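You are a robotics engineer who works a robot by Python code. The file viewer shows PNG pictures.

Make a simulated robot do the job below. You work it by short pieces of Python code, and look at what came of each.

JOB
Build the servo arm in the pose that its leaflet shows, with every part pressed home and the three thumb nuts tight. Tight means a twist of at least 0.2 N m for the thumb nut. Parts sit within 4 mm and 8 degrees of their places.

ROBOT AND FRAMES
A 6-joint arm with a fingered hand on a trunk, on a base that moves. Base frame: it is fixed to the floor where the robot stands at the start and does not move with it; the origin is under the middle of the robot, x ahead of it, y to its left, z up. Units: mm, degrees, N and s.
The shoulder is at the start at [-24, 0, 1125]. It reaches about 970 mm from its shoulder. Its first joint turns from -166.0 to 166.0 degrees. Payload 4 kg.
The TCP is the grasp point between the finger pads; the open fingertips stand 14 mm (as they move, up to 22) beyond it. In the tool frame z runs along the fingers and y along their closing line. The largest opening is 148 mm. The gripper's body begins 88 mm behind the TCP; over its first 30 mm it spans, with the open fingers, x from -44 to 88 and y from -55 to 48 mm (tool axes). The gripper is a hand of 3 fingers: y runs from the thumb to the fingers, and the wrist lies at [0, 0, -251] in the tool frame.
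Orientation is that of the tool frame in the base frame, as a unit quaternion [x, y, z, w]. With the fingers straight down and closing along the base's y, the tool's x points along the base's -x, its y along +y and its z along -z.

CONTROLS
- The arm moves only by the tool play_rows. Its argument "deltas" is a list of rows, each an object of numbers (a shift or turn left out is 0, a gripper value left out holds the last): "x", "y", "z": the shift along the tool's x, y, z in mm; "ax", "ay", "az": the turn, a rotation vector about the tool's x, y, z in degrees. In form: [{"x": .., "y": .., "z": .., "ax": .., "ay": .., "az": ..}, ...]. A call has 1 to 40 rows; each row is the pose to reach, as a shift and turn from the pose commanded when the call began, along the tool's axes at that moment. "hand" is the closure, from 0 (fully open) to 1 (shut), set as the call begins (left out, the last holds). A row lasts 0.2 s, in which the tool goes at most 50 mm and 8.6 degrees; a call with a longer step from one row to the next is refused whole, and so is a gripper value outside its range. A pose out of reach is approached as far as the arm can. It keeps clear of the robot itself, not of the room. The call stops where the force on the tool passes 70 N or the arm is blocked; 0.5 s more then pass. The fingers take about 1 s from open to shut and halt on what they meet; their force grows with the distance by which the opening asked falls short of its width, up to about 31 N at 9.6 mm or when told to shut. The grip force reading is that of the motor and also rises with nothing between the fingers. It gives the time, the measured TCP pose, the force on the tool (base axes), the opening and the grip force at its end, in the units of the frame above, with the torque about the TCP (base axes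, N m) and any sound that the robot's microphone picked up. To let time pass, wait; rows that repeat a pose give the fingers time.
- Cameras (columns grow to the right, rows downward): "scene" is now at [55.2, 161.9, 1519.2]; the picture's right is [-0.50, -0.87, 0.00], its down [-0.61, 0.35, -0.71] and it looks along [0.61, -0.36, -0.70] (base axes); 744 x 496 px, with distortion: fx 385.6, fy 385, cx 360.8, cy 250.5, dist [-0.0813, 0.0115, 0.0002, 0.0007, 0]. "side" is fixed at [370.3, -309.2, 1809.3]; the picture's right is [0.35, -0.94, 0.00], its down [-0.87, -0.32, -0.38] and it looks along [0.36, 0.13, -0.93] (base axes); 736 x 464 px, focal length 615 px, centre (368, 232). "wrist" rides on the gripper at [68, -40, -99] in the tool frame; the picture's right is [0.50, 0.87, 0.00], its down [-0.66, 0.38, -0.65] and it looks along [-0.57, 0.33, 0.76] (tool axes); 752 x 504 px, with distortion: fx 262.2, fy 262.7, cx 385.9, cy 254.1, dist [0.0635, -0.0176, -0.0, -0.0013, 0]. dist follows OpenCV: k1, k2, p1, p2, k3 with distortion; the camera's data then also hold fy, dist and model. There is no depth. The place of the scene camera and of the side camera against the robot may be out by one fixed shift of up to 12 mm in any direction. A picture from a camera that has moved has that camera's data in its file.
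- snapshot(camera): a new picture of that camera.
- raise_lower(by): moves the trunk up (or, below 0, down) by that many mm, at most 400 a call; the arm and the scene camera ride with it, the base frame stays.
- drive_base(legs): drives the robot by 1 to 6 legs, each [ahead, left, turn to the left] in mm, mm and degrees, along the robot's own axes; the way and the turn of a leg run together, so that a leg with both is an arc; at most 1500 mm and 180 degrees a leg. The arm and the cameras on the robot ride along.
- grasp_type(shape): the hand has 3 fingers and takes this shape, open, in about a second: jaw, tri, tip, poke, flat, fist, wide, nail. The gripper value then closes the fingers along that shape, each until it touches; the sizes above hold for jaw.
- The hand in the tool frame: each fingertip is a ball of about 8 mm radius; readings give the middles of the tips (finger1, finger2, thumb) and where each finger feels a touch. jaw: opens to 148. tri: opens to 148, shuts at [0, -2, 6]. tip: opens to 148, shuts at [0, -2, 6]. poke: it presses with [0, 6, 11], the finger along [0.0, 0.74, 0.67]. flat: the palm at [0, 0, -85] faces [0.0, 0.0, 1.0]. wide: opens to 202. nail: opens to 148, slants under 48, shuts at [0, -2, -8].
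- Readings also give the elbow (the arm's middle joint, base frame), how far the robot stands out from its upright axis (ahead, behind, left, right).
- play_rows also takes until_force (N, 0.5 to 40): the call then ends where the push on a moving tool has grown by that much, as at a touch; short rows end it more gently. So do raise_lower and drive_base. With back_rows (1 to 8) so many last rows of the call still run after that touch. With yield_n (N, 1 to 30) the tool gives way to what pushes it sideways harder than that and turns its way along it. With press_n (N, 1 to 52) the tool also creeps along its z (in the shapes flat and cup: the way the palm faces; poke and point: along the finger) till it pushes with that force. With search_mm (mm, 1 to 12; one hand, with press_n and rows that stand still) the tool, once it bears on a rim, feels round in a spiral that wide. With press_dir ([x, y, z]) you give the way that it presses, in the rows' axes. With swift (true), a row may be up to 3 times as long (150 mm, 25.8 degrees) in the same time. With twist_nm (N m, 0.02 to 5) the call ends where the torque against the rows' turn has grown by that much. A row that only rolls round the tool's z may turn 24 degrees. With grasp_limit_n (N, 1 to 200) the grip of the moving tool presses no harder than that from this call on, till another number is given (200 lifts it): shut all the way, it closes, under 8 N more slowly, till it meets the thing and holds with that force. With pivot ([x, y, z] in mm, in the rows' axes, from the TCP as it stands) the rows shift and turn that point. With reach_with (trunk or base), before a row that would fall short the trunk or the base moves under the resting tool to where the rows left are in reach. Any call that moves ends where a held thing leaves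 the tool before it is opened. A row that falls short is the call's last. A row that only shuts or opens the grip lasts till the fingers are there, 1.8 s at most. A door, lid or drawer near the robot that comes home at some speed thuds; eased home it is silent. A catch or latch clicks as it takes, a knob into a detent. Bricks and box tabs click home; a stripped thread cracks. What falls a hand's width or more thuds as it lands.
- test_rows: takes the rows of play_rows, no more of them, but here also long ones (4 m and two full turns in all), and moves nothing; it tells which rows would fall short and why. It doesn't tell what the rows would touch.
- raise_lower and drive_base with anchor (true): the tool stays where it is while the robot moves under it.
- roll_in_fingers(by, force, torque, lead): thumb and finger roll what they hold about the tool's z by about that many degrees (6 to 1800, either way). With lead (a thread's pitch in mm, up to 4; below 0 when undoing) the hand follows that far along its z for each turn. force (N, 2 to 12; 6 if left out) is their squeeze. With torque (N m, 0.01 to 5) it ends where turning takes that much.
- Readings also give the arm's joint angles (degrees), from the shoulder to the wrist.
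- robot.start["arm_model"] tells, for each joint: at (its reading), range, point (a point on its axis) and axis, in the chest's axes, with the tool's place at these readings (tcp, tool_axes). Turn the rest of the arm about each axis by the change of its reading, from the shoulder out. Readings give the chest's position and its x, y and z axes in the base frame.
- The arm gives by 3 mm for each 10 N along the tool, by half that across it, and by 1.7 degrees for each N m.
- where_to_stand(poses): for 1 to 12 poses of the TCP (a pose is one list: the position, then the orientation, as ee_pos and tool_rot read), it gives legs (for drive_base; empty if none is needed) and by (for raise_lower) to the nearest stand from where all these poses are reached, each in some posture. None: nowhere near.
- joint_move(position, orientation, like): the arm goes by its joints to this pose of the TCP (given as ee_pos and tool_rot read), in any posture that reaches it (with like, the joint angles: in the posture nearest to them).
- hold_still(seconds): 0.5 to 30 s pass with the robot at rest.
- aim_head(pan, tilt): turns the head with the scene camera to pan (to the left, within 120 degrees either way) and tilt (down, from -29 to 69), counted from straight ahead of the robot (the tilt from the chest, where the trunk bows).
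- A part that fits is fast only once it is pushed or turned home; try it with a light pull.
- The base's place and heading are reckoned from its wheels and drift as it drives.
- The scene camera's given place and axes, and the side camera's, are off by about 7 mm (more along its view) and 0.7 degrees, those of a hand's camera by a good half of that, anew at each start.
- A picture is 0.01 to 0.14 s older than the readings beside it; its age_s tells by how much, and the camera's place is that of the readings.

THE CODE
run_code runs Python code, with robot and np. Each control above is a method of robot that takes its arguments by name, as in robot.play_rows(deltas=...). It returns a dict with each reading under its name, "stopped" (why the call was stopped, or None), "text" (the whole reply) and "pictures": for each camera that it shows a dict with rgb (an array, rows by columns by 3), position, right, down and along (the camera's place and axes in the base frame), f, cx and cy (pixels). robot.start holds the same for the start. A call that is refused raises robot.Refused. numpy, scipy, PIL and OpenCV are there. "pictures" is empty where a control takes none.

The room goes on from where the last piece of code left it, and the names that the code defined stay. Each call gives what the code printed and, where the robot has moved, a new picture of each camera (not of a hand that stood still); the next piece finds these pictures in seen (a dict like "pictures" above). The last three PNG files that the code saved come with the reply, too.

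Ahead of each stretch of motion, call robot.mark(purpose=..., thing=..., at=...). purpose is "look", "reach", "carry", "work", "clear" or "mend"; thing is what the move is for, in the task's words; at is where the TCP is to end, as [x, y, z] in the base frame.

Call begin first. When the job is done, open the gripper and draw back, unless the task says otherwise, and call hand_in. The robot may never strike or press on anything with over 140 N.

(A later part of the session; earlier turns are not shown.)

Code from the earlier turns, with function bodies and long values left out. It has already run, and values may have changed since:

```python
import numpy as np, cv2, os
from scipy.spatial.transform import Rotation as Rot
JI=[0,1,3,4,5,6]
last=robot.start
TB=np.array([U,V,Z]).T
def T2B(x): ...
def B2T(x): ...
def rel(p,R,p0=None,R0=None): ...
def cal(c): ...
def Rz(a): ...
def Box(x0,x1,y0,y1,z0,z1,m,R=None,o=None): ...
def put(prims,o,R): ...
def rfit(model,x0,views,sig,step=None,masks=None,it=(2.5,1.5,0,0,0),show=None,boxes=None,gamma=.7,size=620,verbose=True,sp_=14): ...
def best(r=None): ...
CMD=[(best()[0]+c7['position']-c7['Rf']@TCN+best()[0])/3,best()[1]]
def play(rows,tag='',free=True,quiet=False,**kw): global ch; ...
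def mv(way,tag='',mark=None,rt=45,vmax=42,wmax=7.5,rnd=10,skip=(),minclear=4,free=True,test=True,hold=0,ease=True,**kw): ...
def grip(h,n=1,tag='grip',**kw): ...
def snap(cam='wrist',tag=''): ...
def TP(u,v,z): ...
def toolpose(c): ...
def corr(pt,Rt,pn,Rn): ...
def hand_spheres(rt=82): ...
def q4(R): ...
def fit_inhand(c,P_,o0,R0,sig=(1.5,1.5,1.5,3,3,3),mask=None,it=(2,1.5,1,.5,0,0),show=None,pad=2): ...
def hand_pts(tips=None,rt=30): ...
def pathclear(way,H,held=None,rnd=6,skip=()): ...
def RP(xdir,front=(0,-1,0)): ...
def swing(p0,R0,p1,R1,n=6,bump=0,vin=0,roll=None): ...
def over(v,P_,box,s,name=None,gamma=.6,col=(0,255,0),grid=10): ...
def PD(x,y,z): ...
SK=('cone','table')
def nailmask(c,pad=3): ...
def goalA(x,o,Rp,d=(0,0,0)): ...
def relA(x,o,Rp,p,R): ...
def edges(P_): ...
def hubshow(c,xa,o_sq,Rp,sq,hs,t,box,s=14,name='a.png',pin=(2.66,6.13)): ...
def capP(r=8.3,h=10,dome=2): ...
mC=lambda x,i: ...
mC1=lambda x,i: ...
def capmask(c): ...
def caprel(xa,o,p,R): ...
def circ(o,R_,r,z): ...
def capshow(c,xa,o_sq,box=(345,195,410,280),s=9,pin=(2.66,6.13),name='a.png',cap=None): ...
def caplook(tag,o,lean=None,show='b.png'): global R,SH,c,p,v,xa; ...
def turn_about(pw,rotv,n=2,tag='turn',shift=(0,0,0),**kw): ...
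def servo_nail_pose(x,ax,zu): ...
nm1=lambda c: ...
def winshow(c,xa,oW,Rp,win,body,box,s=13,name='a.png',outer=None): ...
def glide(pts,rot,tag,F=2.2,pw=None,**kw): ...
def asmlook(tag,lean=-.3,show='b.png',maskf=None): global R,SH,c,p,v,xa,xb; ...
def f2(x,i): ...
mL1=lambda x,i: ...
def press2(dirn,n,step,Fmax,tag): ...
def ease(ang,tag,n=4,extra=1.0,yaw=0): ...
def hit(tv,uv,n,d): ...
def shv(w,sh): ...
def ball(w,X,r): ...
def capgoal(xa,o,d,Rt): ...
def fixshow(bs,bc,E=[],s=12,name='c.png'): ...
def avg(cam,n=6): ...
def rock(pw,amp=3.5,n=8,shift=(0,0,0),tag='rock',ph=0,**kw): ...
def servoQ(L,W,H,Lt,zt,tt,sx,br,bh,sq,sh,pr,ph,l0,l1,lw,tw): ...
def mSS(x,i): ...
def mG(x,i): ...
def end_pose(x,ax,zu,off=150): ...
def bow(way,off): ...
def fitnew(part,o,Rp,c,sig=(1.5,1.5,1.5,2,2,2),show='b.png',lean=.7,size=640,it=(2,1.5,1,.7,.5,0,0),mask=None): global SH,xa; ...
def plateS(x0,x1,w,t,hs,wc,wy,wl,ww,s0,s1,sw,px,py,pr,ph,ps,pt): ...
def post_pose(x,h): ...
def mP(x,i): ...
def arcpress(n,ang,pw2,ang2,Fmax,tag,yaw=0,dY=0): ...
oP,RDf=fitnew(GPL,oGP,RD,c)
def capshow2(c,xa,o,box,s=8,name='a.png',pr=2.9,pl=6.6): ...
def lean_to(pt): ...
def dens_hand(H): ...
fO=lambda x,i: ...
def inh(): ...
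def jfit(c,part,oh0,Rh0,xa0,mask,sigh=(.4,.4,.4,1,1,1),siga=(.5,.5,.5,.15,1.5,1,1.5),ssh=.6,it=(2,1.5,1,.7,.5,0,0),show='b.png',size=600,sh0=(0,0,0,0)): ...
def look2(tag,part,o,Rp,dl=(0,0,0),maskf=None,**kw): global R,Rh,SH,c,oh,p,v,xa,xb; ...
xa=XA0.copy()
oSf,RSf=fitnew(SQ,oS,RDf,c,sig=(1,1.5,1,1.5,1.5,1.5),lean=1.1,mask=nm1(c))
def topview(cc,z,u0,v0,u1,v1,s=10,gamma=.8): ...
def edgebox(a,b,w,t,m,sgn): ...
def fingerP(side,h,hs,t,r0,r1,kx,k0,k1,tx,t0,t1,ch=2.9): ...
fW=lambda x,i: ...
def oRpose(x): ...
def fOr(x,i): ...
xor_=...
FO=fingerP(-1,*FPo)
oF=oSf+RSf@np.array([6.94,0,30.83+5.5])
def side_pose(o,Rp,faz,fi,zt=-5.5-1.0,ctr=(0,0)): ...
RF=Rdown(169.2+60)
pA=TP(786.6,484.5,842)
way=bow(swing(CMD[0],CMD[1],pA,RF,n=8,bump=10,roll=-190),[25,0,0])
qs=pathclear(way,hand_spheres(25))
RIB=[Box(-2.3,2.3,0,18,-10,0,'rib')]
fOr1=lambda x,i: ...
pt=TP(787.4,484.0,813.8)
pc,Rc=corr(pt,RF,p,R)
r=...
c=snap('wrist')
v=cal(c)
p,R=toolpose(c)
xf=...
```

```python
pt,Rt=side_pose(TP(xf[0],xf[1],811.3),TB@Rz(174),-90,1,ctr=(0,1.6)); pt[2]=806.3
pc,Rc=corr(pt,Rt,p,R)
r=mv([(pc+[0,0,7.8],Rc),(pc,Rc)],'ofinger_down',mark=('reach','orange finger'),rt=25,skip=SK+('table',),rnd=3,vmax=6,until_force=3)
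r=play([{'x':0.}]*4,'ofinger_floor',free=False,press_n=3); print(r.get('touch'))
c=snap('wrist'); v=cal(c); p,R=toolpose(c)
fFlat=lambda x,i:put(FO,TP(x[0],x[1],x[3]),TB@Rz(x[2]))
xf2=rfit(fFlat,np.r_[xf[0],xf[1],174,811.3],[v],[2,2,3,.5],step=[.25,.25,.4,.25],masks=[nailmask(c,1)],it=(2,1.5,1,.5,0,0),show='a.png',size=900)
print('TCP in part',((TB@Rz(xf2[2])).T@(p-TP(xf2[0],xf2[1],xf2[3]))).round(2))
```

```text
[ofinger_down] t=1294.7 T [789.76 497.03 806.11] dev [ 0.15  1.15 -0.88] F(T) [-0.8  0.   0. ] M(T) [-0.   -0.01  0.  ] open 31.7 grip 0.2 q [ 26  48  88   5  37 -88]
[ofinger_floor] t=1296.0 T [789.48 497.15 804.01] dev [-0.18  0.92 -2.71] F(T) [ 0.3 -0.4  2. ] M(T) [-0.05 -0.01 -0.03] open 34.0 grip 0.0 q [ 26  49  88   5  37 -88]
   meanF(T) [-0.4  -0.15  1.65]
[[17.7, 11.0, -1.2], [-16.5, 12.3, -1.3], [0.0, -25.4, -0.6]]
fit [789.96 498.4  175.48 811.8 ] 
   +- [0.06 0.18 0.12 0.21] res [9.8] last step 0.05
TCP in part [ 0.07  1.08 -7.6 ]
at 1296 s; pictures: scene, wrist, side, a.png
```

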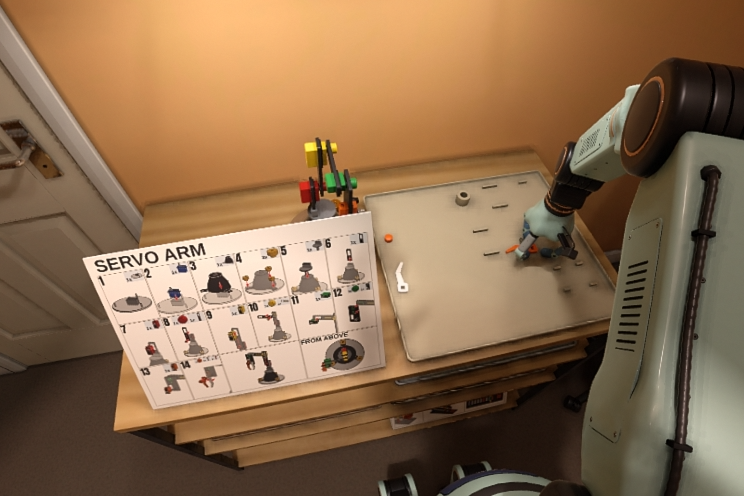

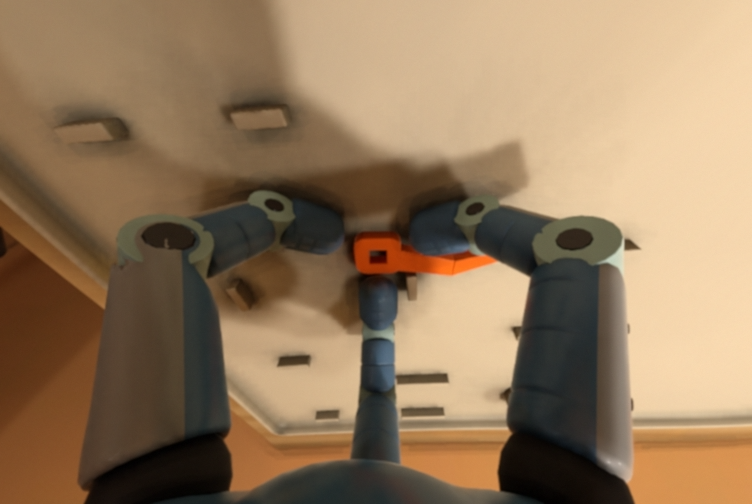

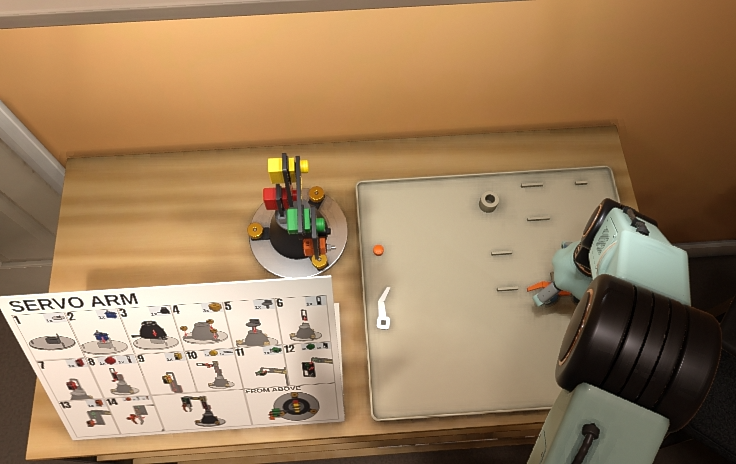

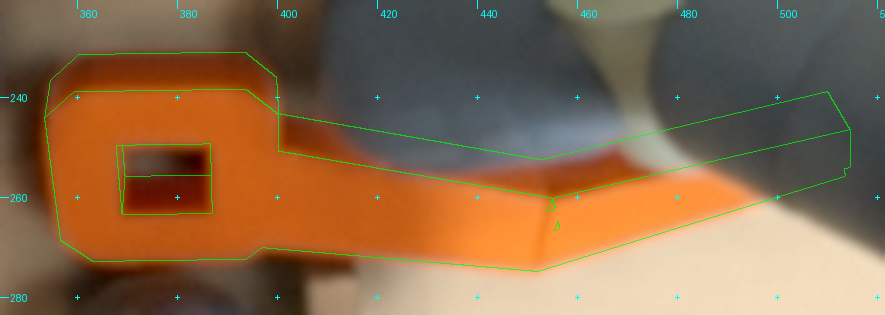

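```python
r=grip(.97,1,'grip',grasp_limit_n=7,press_n=3)
c=snap('wrist'); p,R=toolpose(c)
oh0=R.T@(TP(xf2[0],xf2[1],811.5)-p); Rh0=R.T@TB@Rz(xf2[2])
oh,Rh=fit_inhand(c,FO,oh0,Rh0,sig=(2,2,.7,1.5,1.5,4),mask=nailmask(c,1),show='a.png',it=(2.5,2,1.5,1,.5,0,0)); inh()
```

```text
[grip] t=1296.7 T [789.45 498.47 804.9 ] dev [-0.08  1.3   1.39] F(T) [0.2 0.4 3. ] M(T) [-0.02  0.03  0.  ] open 21.3 grip 7.5 q [ 26  48  88   5  37 -88]
   tips [[16.5, 9.8, -7.3], [-16.1, 8.9, -8.1], [0.1, -19.5, -7.7]] touch [[13.5, 5.2, -5.0], [-11.3, 6.1, -6.3], [2.2, -14.0, -5.4]]
fit [-1.39  0.91 -6.51 -0.51 -1.08 -0.87] 
   +- [0.2  0.12 0.26 0.37 0.43 0.37] res [9.4] last step 0.13
[-1.39  0.91 -6.51] TCP in part [-0.03  1.79 -6.47] yaw 57.6 [ 1.  -0.7]
tips in part frame [[17.1, 10.3, 1.0], [-1.1, -16.7, 1.2], [-16.4, 12.2, 1.5]] touch [[11.6, 10.3, -1.3], [-0.9, -11.1, -0.4], [-10.7, 11.0, -0.9]]
at 1297 s; pictures: scene, wrist, side, a.png
```

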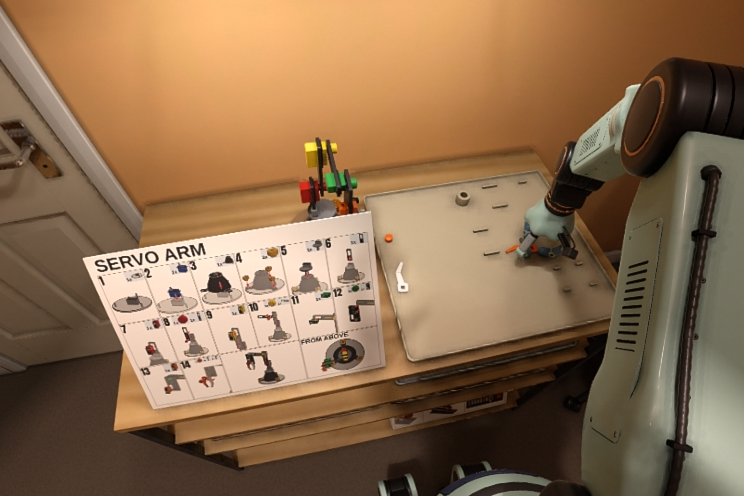

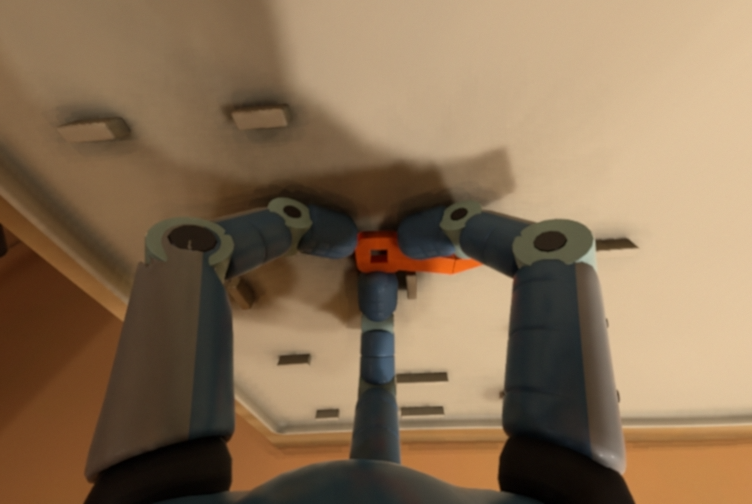

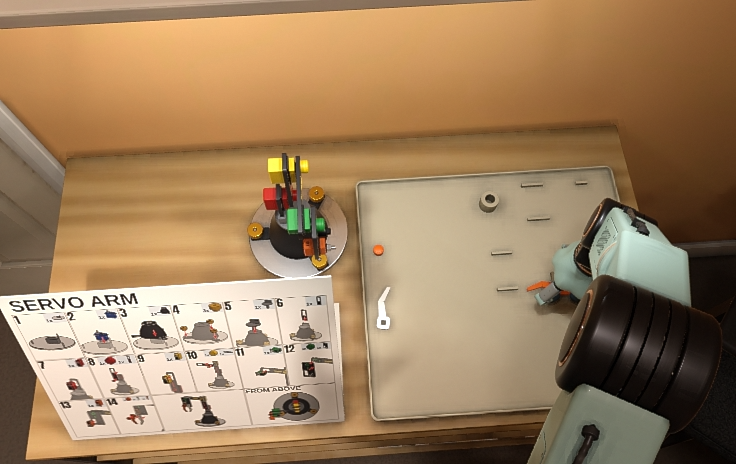

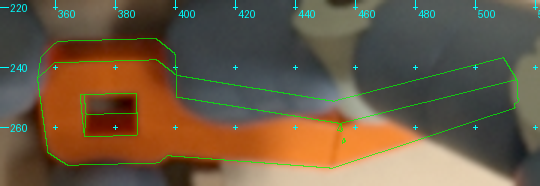

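```python
robot.mark(purpose='carry',thing='orange finger',at=[float(x) for x in best()[0]+[0,0,38]])
r=play([rel(CMD[0]+T2B([0,-dv,dz]),CMD[1],*CMD) for dv,dz in ((.5,3),(1.5,8),(2,16),(2,24),(2,32),(2,38))],'ofinger_lift')
c=snap('wrist'); p,R=toolpose(c)
oh,Rh=fit_inhand(c,FO,oh,Rh,sig=(1.5,1.5,1,3,3,3),mask=nailmask(c,1),show='a.png',it=(2.5,2,1.5,1,.5,0,0)); inh()
```

```text
[ofinger_lift] t=1298.3 T [790.31 495.82 840.59] dev [ 0.88 -0.6  -1.41] F(T) [0.2 0.2 0. ] M(T) [-0.01  0.03  0.04] open 22.8 grip 6.7 q [ 27  44  89   5  40 -88]
fit [-1.89  0.8  -6.6   0.33 -1.63 -0.28] 
   +- [0.15 0.09 0.2  0.34 0.33 0.34] res [6.6] last step 0.11
[-1.89  0.8  -6.6 ] TCP in part [ 0.47  2.3  -6.5 ] yaw 57.3 [ 2.6 -0.4]
tips in part frame [[15.9, 10.0, 2.8], [-0.4, -15.4, 1.2], [-16.1, 12.2, 3.3]] touch [[11.4, 10.5, -2.0], [-0.6, -9.2, -0.5], [-9.3, 12.6, -0.7]]
at 1298 s; pictures: scene, wrist, side, a.png
```

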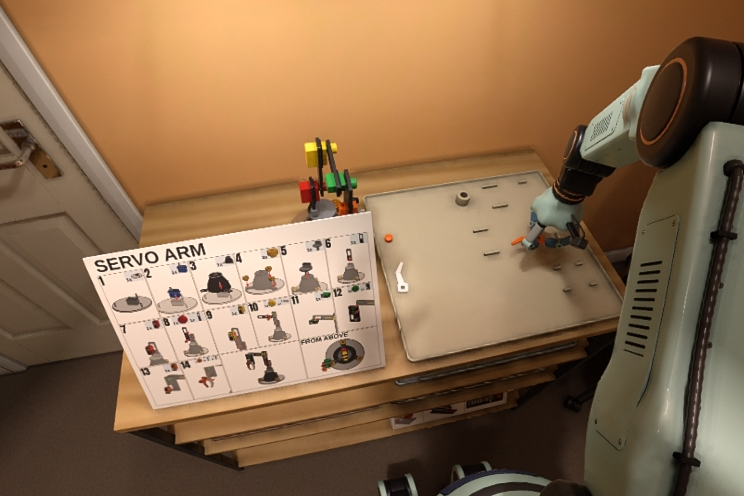

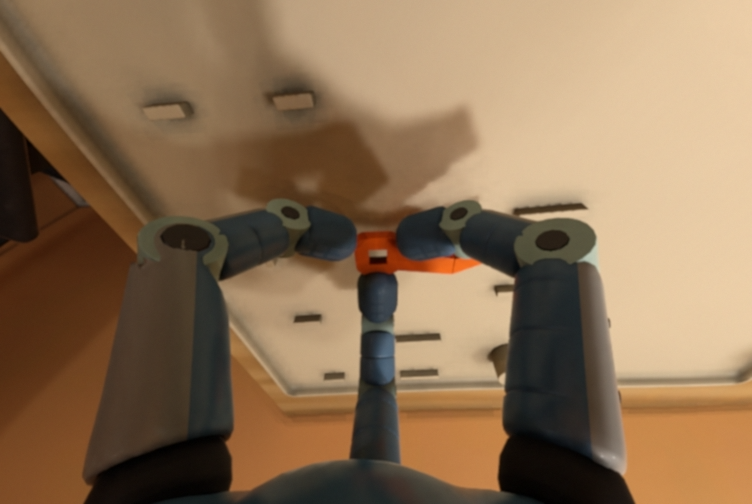

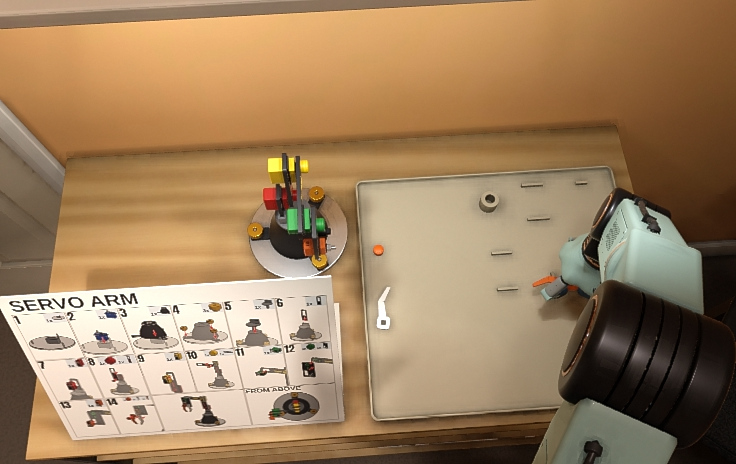

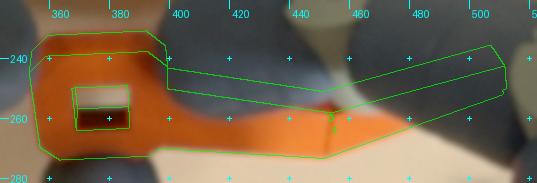

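```python
RD_=RP([0,0,-1]); print(Rot.from_matrix(RDf@RD_.T).as_rotvec(degrees=True).round(1),Rot.from_matrix(RSf@RD_.T).as_rotvec(degrees=True).round(1))
RFs=Rot.from_matrix([RDf,RSf,RD_]).mean().as_matrix()
pg,Rg=goalA(xa,oF,RFs,(0,-21,0)); print(B2T(pg))
p0,R0=CMD[0].copy(),CMD[1].copy()
way=bow(swing(p0,R0,pg+PD(0,-25,0),Rg,n=8,roll=170),[15,5,22])+[(pg,Rg)]
qs=pathclear(way,hand_pts(last['fingertips']),held=put(FO,oh,Rh)); print(np.round(qs[-1]))
r=mv(way,'ofinger_carry',mark=('carry','orange finger'),rt=20,skip=SK,rnd=8,hold=1)
print(r['fingertips'],r.get('touch'))
c=snap('wrist'); oh,Rh=fit_inhand(c,FO,oh,Rh,sig=(1,1,1,3,3,3),mask=nailmask(c,1),it=(2,1.5,1,.5,0,0)); inh()
e,a=look2('ofinger_pre',FO,oF,RFs); inh(); print(xa.round(2))
oSq=oSf+RSf@np.array([6.94,0,36.42])
hubshow(c,xa,oSq,RFs,7.74,8.5,5.5,(350,205,410,280),s=8,pin=(2.6,7.1))
```

```text
[ 1.4 -0.5  0.4] [ 2.9 -0.6  1. ]
[421.84 535.63 986.72]
tilt 92 roll 177
hand [328, 318, 303, 290, 277, 265, 253, 243, 233, 224, 216, 207, 199, 190, 182, 173, 165, 153, 141, 130, 119, 109, 100, 91, 83, 75, 68, 62, 56, 51, 47, 43, 38, 22, 13]
floor [845, 851, 857, 863, 869, 874, 879, 884, 889, 893, 897, 902, 906, 908, 911, 913, 916, 918, 921, 924, 927, 930, 933, 936, 939, 942, 946, 950, 946, 943, 940, 935, 925, 918, 918]
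part [314, 302, 290, 280, 270, 262, 254, 247, 240, 231, 223, 215, 207, 201, 193, 181, 170, 158, 147, 135, 125, 114, 105, 96, 87, 79, 72, 65, 58, 52, 47, 43, 37, 20, 10]
part low [846, 852, 858, 864, 869, 875, 880, 885, 890, 895, 900, 905, 910, 914, 919, 923, 926, 927, 928, 929, 930, 930, 928, 927, 925, 924, 922, 921, 921, 921, 921, 922, 924, 925, 925]
rows 35 ikerr 0.0 maxdq 4.7 qend [ 14.  55.   0.  90.  78. 100.  57.] {'leaflet': (55, 15, 34), 'table': (30, 26, 0), 'wall': (198, 31, 32)}
[ 14.  55.   0.  90.  78. 100.  57.]
[ofinger_carry] t=1304.6 T [422.1  535.38 985.6 ] dev [ 0.26 -0.26 -1.13] F(T) [-0.2 -0.2 -0.1] M(T) [0.04 0.01 0.03] open 22.9 grip 5.2 q [ 14  55  90  78 100  57]
[[15.3, 8.1, -9.2], [-16.4, 7.9, -9.5], [-0.2, -19.4, -9.7]] [[12.9, 3.0, -3.5], [-10.6, 5.2, -4.7], [1.9, -14.5, -2.2]]
fit [-2.26 -0.21 -5.25 -4.7   3.62  1.45] 
   +- [0.23 0.12 0.28 0.5  0.43 0.55] res [8.9] last step 0.18
[-2.26 -0.21 -5.25] TCP in part [ 0.9   1.99 -5.29] yaw 58.8 [-1.  -5.1]
tips in part frame [[16.5, 10.6, 2.9], [-0.0, -16.4, 3.8], [-14.9, 11.5, 6.1]] touch [[10.4, 11.4, -2.3], [0.3, -9.9, -0.9], [-10.3, 11.0, -1.8]]
fit [ -2.47  -0.18  -4.9   -0.7   -0.27  -0.27 347.49 638.06 810.57  89.45   1.    -2.19  -0.49  -1.45   0.61  -1.52   0.88] 
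   +- [0.13 0.08 0.16 0.35 0.32 0.35 0.03 0.02 0.02 0.04 0.02 0.02 0.05 0.08 0.11 0.1  0.15] res [8.7, 20.5, 22.8] last step 0.09
part minus seat (XYZ) [ -0.05 -19.89  -0.37] turn [-6.1  1.2 -0.1]
[-2.47 -0.18 -4.9 ] TCP in part [ 0.99  2.22 -4.93] yaw 58.4 [-0.7 -5.8]
tips in part frame [[16.7, 10.7, 3.2], [0.0, -16.3, 3.9], [-14.7, 11.7, 6.7]] touch [[10.6, 11.5, -1.9], [0.3, -9.7, -0.6], [-10.1, 11.3, -1.3]]
[347.49 638.06 810.57  89.45   1.    -2.19  -0.49]
at 1305 s; pictures: scene, wrist, side, b.png, a.png
```

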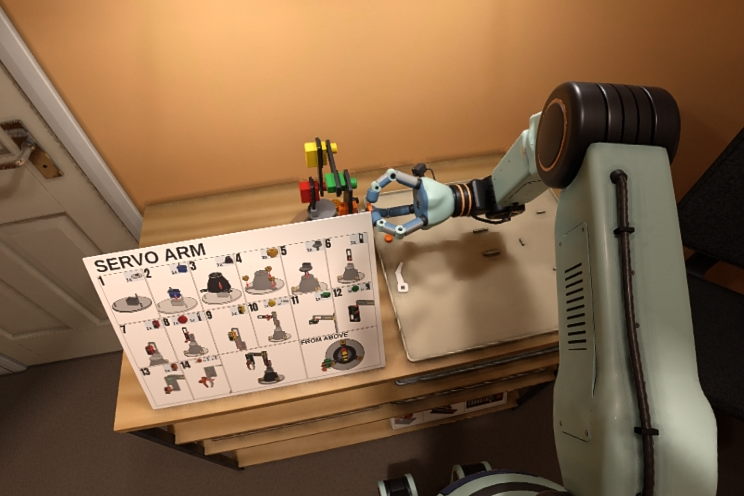

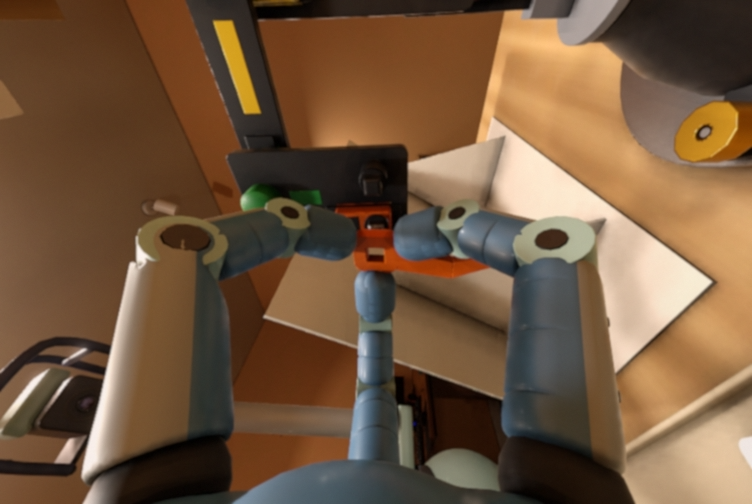

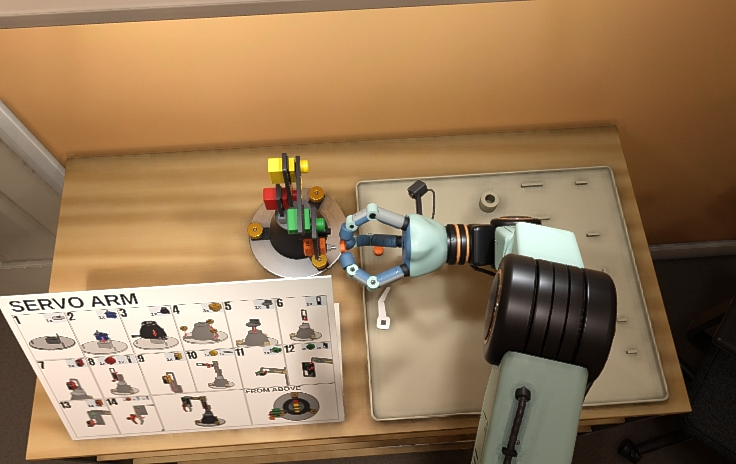

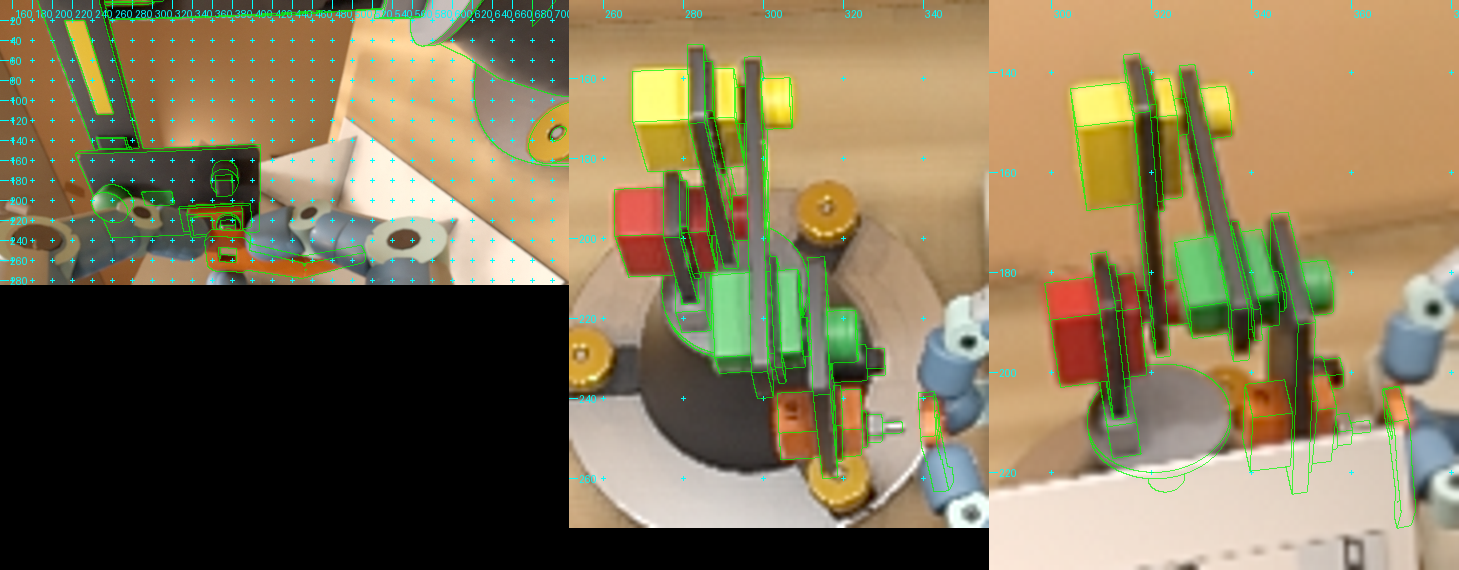

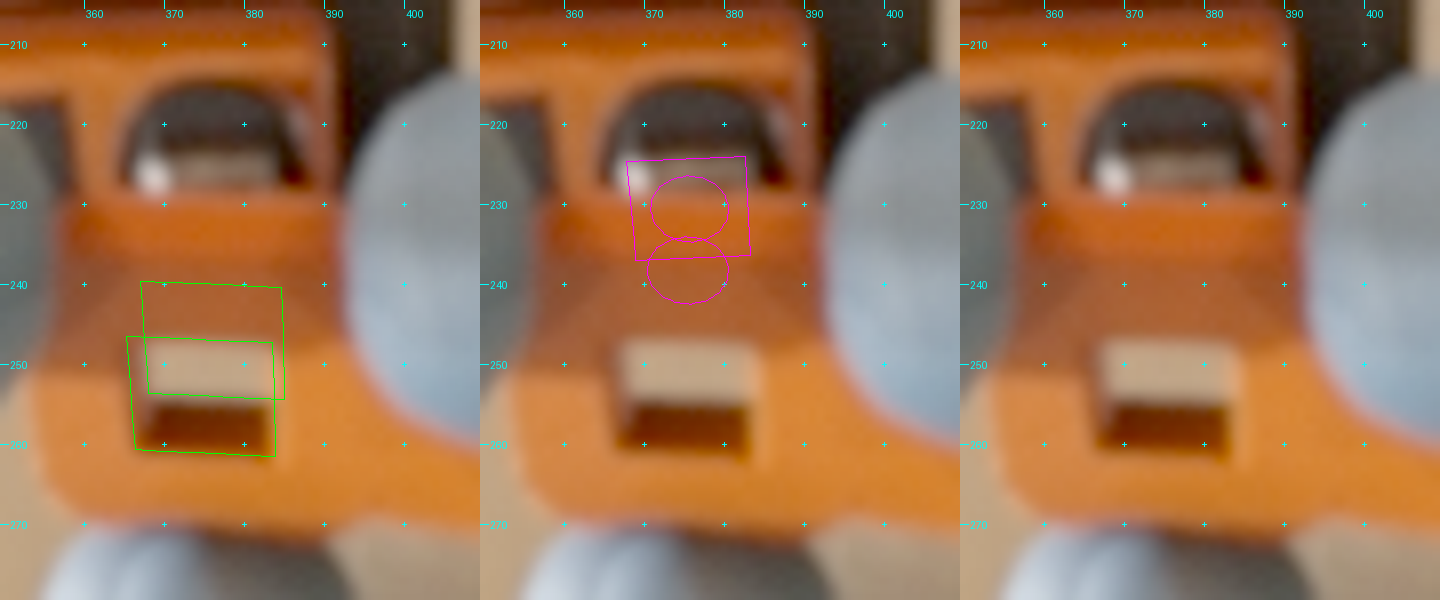

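```python
pt,Rt=goalA(xa,oF,RFs,(0,-7.3,0)); pc,Rc=corr(pt,Rt,p,R)
r=mv([(pc+PD(0,-8.5,0),Rc),(pc,Rc)],'ofinger_pin',mark=('carry','orange finger'),rt=20,skip=SK,rnd=2,vmax=4,wmax=3,hold=1,until_force=2.5)
print(r['fingertips'],r.get('touch'))
e,a=look2('ofinger_pin',FO,oF,RFs,sigh=(.5,.5,.5,2,2,2)); inh(); print(xa.round(2))
hubshow(c,xa,oSq,RFs,7.74,8.5,5.5,(350,215,405,280),s=9,pin=(2.6,7.1))
fixshow((305,215,355,275),(340,180,385,225),s=12)
```

```text
[ofinger_pin] t=1305.9 T [409.31 534.81 986.91] dev [ 0.09 -1.01 -0.65] F(T) [ 0.2 -0.6  0.4] M(T) [-0.01 -0.   -0.01] open 22.9 grip 5.0 q [ 13  58  89  82 104  54]
[[15.3, 8.1, -9.2], [-16.4, 7.9, -9.5], [-0.2, -19.4, -9.7]] [[13.2, 3.3, -3.1], [-10.9, 5.2, -5.9], [1.1, -14.0, -2.6]]
fit [ -2.51  -0.09  -4.86   0.13   1.44  -0.87 347.45 637.49 810.62  89.59   1.14  -2.15  -0.45  -1.87   0.19  -1.77   0.66] 
   +- [0.12 0.09 0.16 0.39 0.27 0.38 0.03 0.02 0.02 0.04 0.02 0.02 0.05 0.08 0.12 0.1  0.15] res [7.8, 21.4, 21.8] last step 0.12
part minus seat (XYZ) [-0.51 -7.28 -0.39] turn [-0.9 -0.6 -1.6]
[-2.51 -0.09 -4.86] TCP in part [ 0.91  2.17 -4.94] yaw 57.7 [-2.2 -5.6]
tips in part frame [[16.8, 10.6, 2.8], [-0.2, -16.1, 4.4], [-14.5, 12.1, 6.6]] touch [[11.0, 11.5, -2.7], [0.1, -9.9, 0.8], [-10.0, 10.5, -1.0]]
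[347.45 637.49 810.62  89.59   1.14  -2.15  -0.45]
at 1306 s; pictures: scene, wrist, side, b.png, a.png, c.png
```

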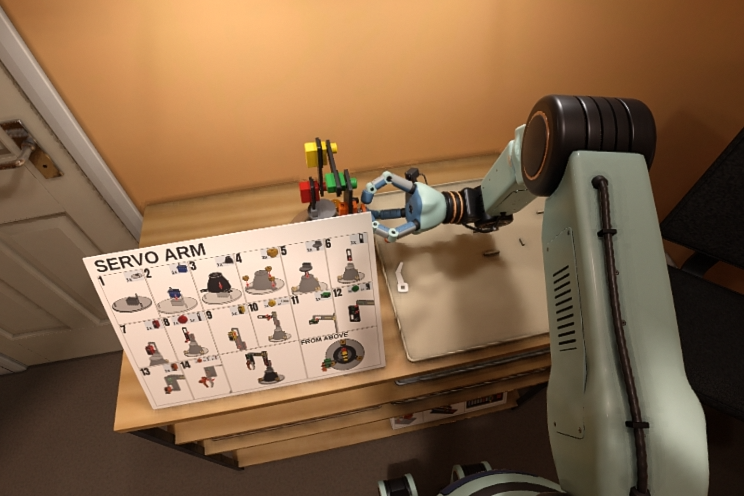

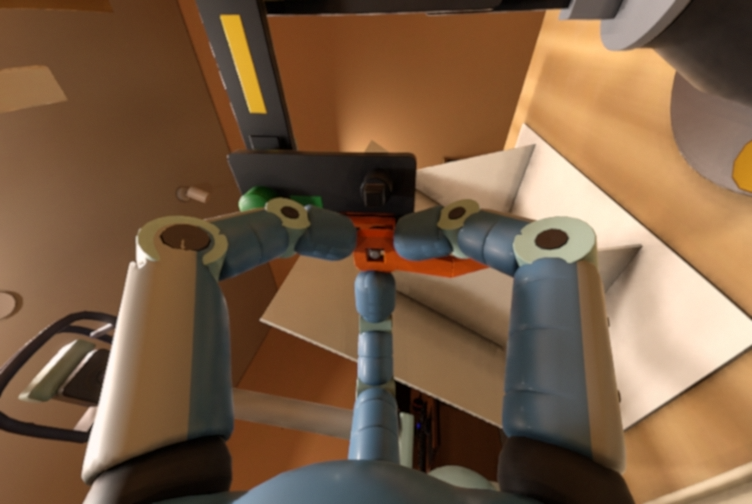

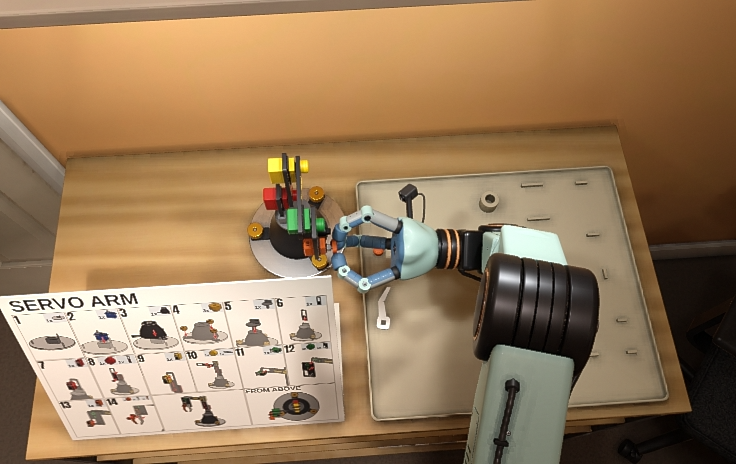

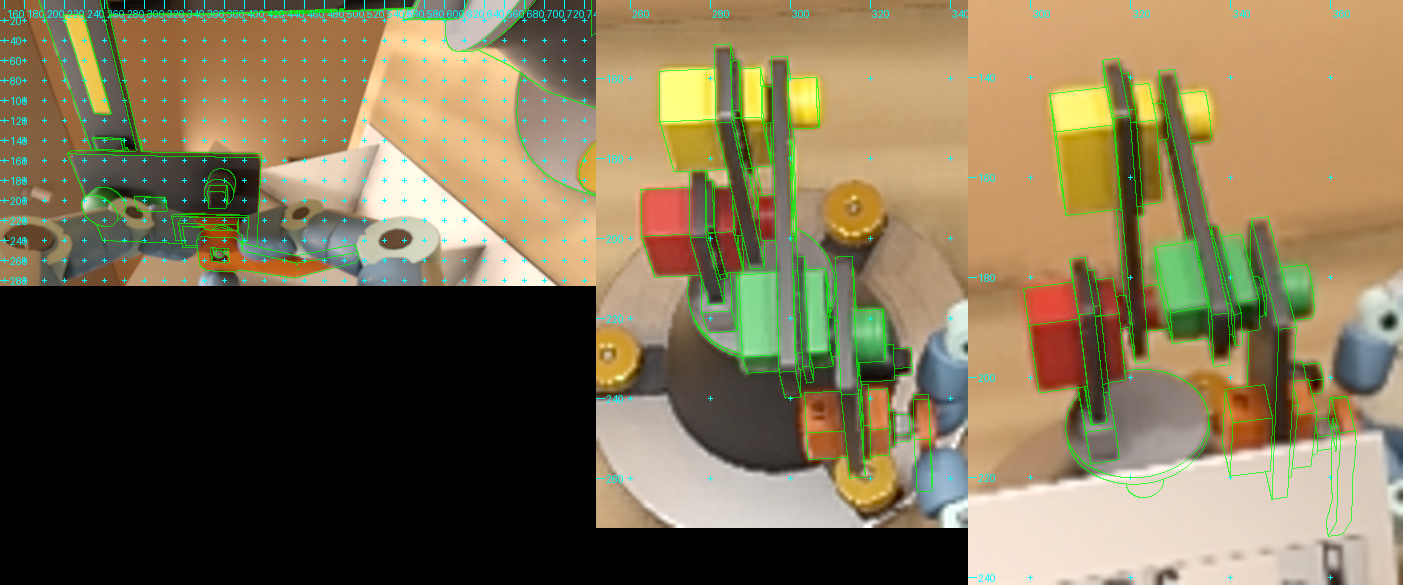

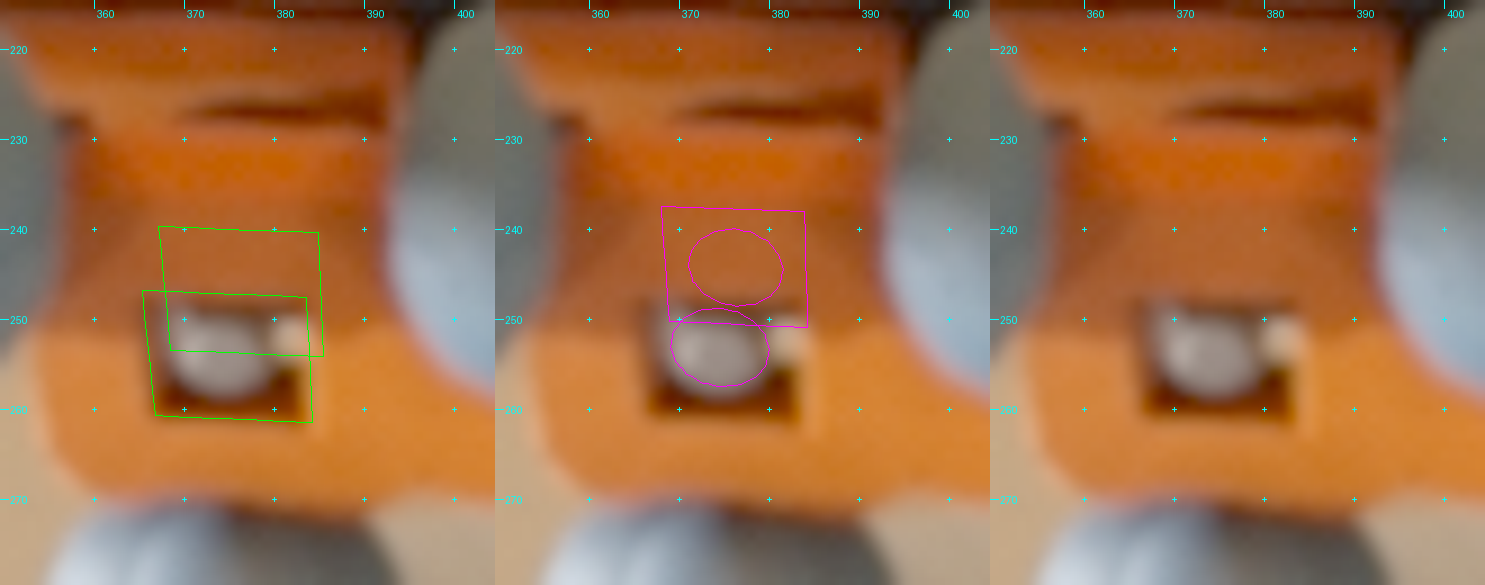

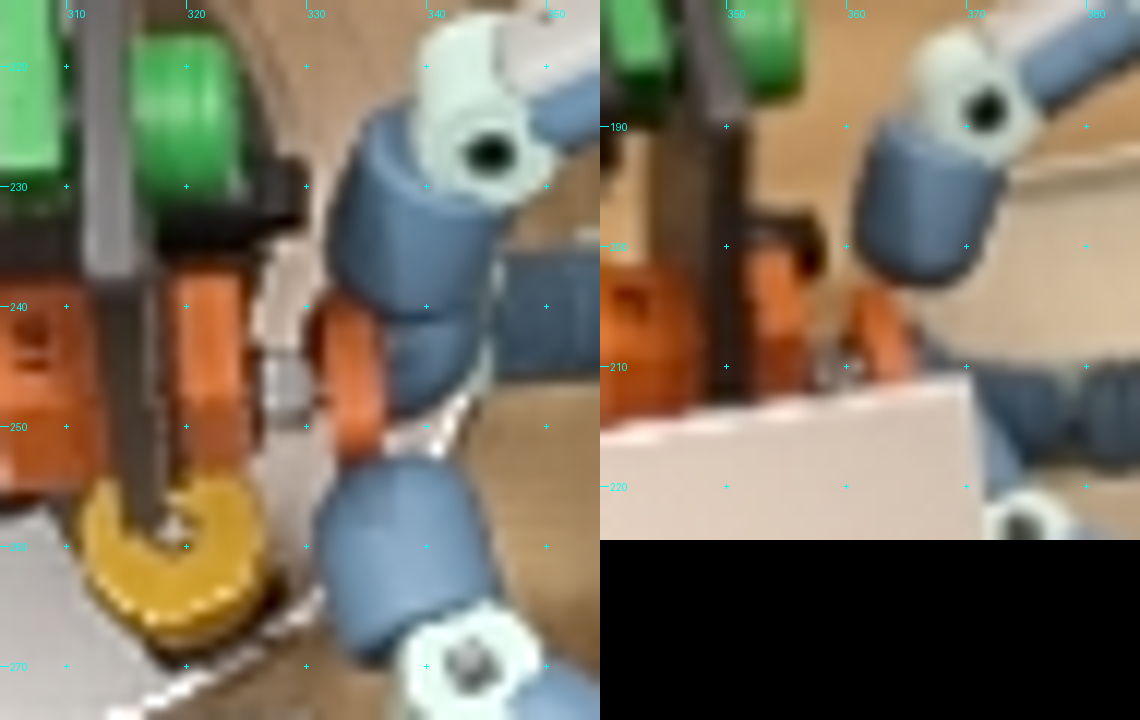

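```python
r=glide([(.2,.6,.3),(.25,2,.35),(.3,4,.4),(.3,6,.4),(.3,7.5,.4)],(.6,.5,.9),'ofinger_on',F=2.3,pw=p+R@oh)
e,a=look2('ofinger_on',FO,oF,RFs,sigh=(.5,.5,.5,2,2,2),dl=(-.4,0,-.2)); inh(); print(xa.round(2))
hubshow(c,xa,oSq,RFs,7.74,8.5,5.5,(350,215,405,280),s=9,pin=(2.6,7.1))
fixshow((300,215,350,275),(335,180,380,225),s=12)
```

```text
[ofinger_on] t=1307.7 T [403.93 535.37 987.85] dev [ 2.21 -0.41  0.05] F(T) [ 1.7 -1.3  1.4] M(T) [ 0.02 -0.01  0.  ] open 22.6 grip 7.3 q [ 12  58  89  82 105  55]
   STOP: stopped in row 5: the force on the tool changed by as much as was asked; the commanded pose now lies on the row's line, as far along as the tool got
   went (plate XYZ) [0.5 5.4 0.9] [[15.3, 8.1, -9.2], [-15.9, 6.8, -9.0], [-0.2, -19.4, -9.7]] [[12.7, 3.4, -4.9], [-10.9, 5.0, -5.0], [1.1, -15.0, -2.1]]
fit [ -3.13  -0.34  -5.03  -2.26  -2.08   1.2  347.03 637.71 810.08  89.94   0.2   -1.98  -1.19  -2.02   0.11  -2.03   0.46] 
   +- [0.13 0.1  0.16 0.41 0.35 0.37 0.03 0.02 0.02 0.05 0.03 0.02 0.06 0.09 0.12 0.11 0.16] res [8.3, 21.2, 23.1] last step 0.1
part minus seat (XYZ) [-0.36 -3.84 -0.11] turn [-0.1  0.4  2.8]
[-3.13 -0.34 -5.03] TCP in part [ 1.32  2.86 -5.03] yaw 58.6 [-0.  -7.9]
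tips in part frame [[17.2, 11.1, 3.0], [-0.1, -14.9, 3.0], [-14.1, 12.0, 7.2]] touch [[11.4, 11.6, -0.7], [0.5, -9.4, -0.8], [-10.6, 11.3, -0.9]]
[347.03 637.71 810.08  89.94   0.2   -1.98  -1.19]
at 1308 s; pictures: scene, wrist, side, b.png, a.png, c.png
```

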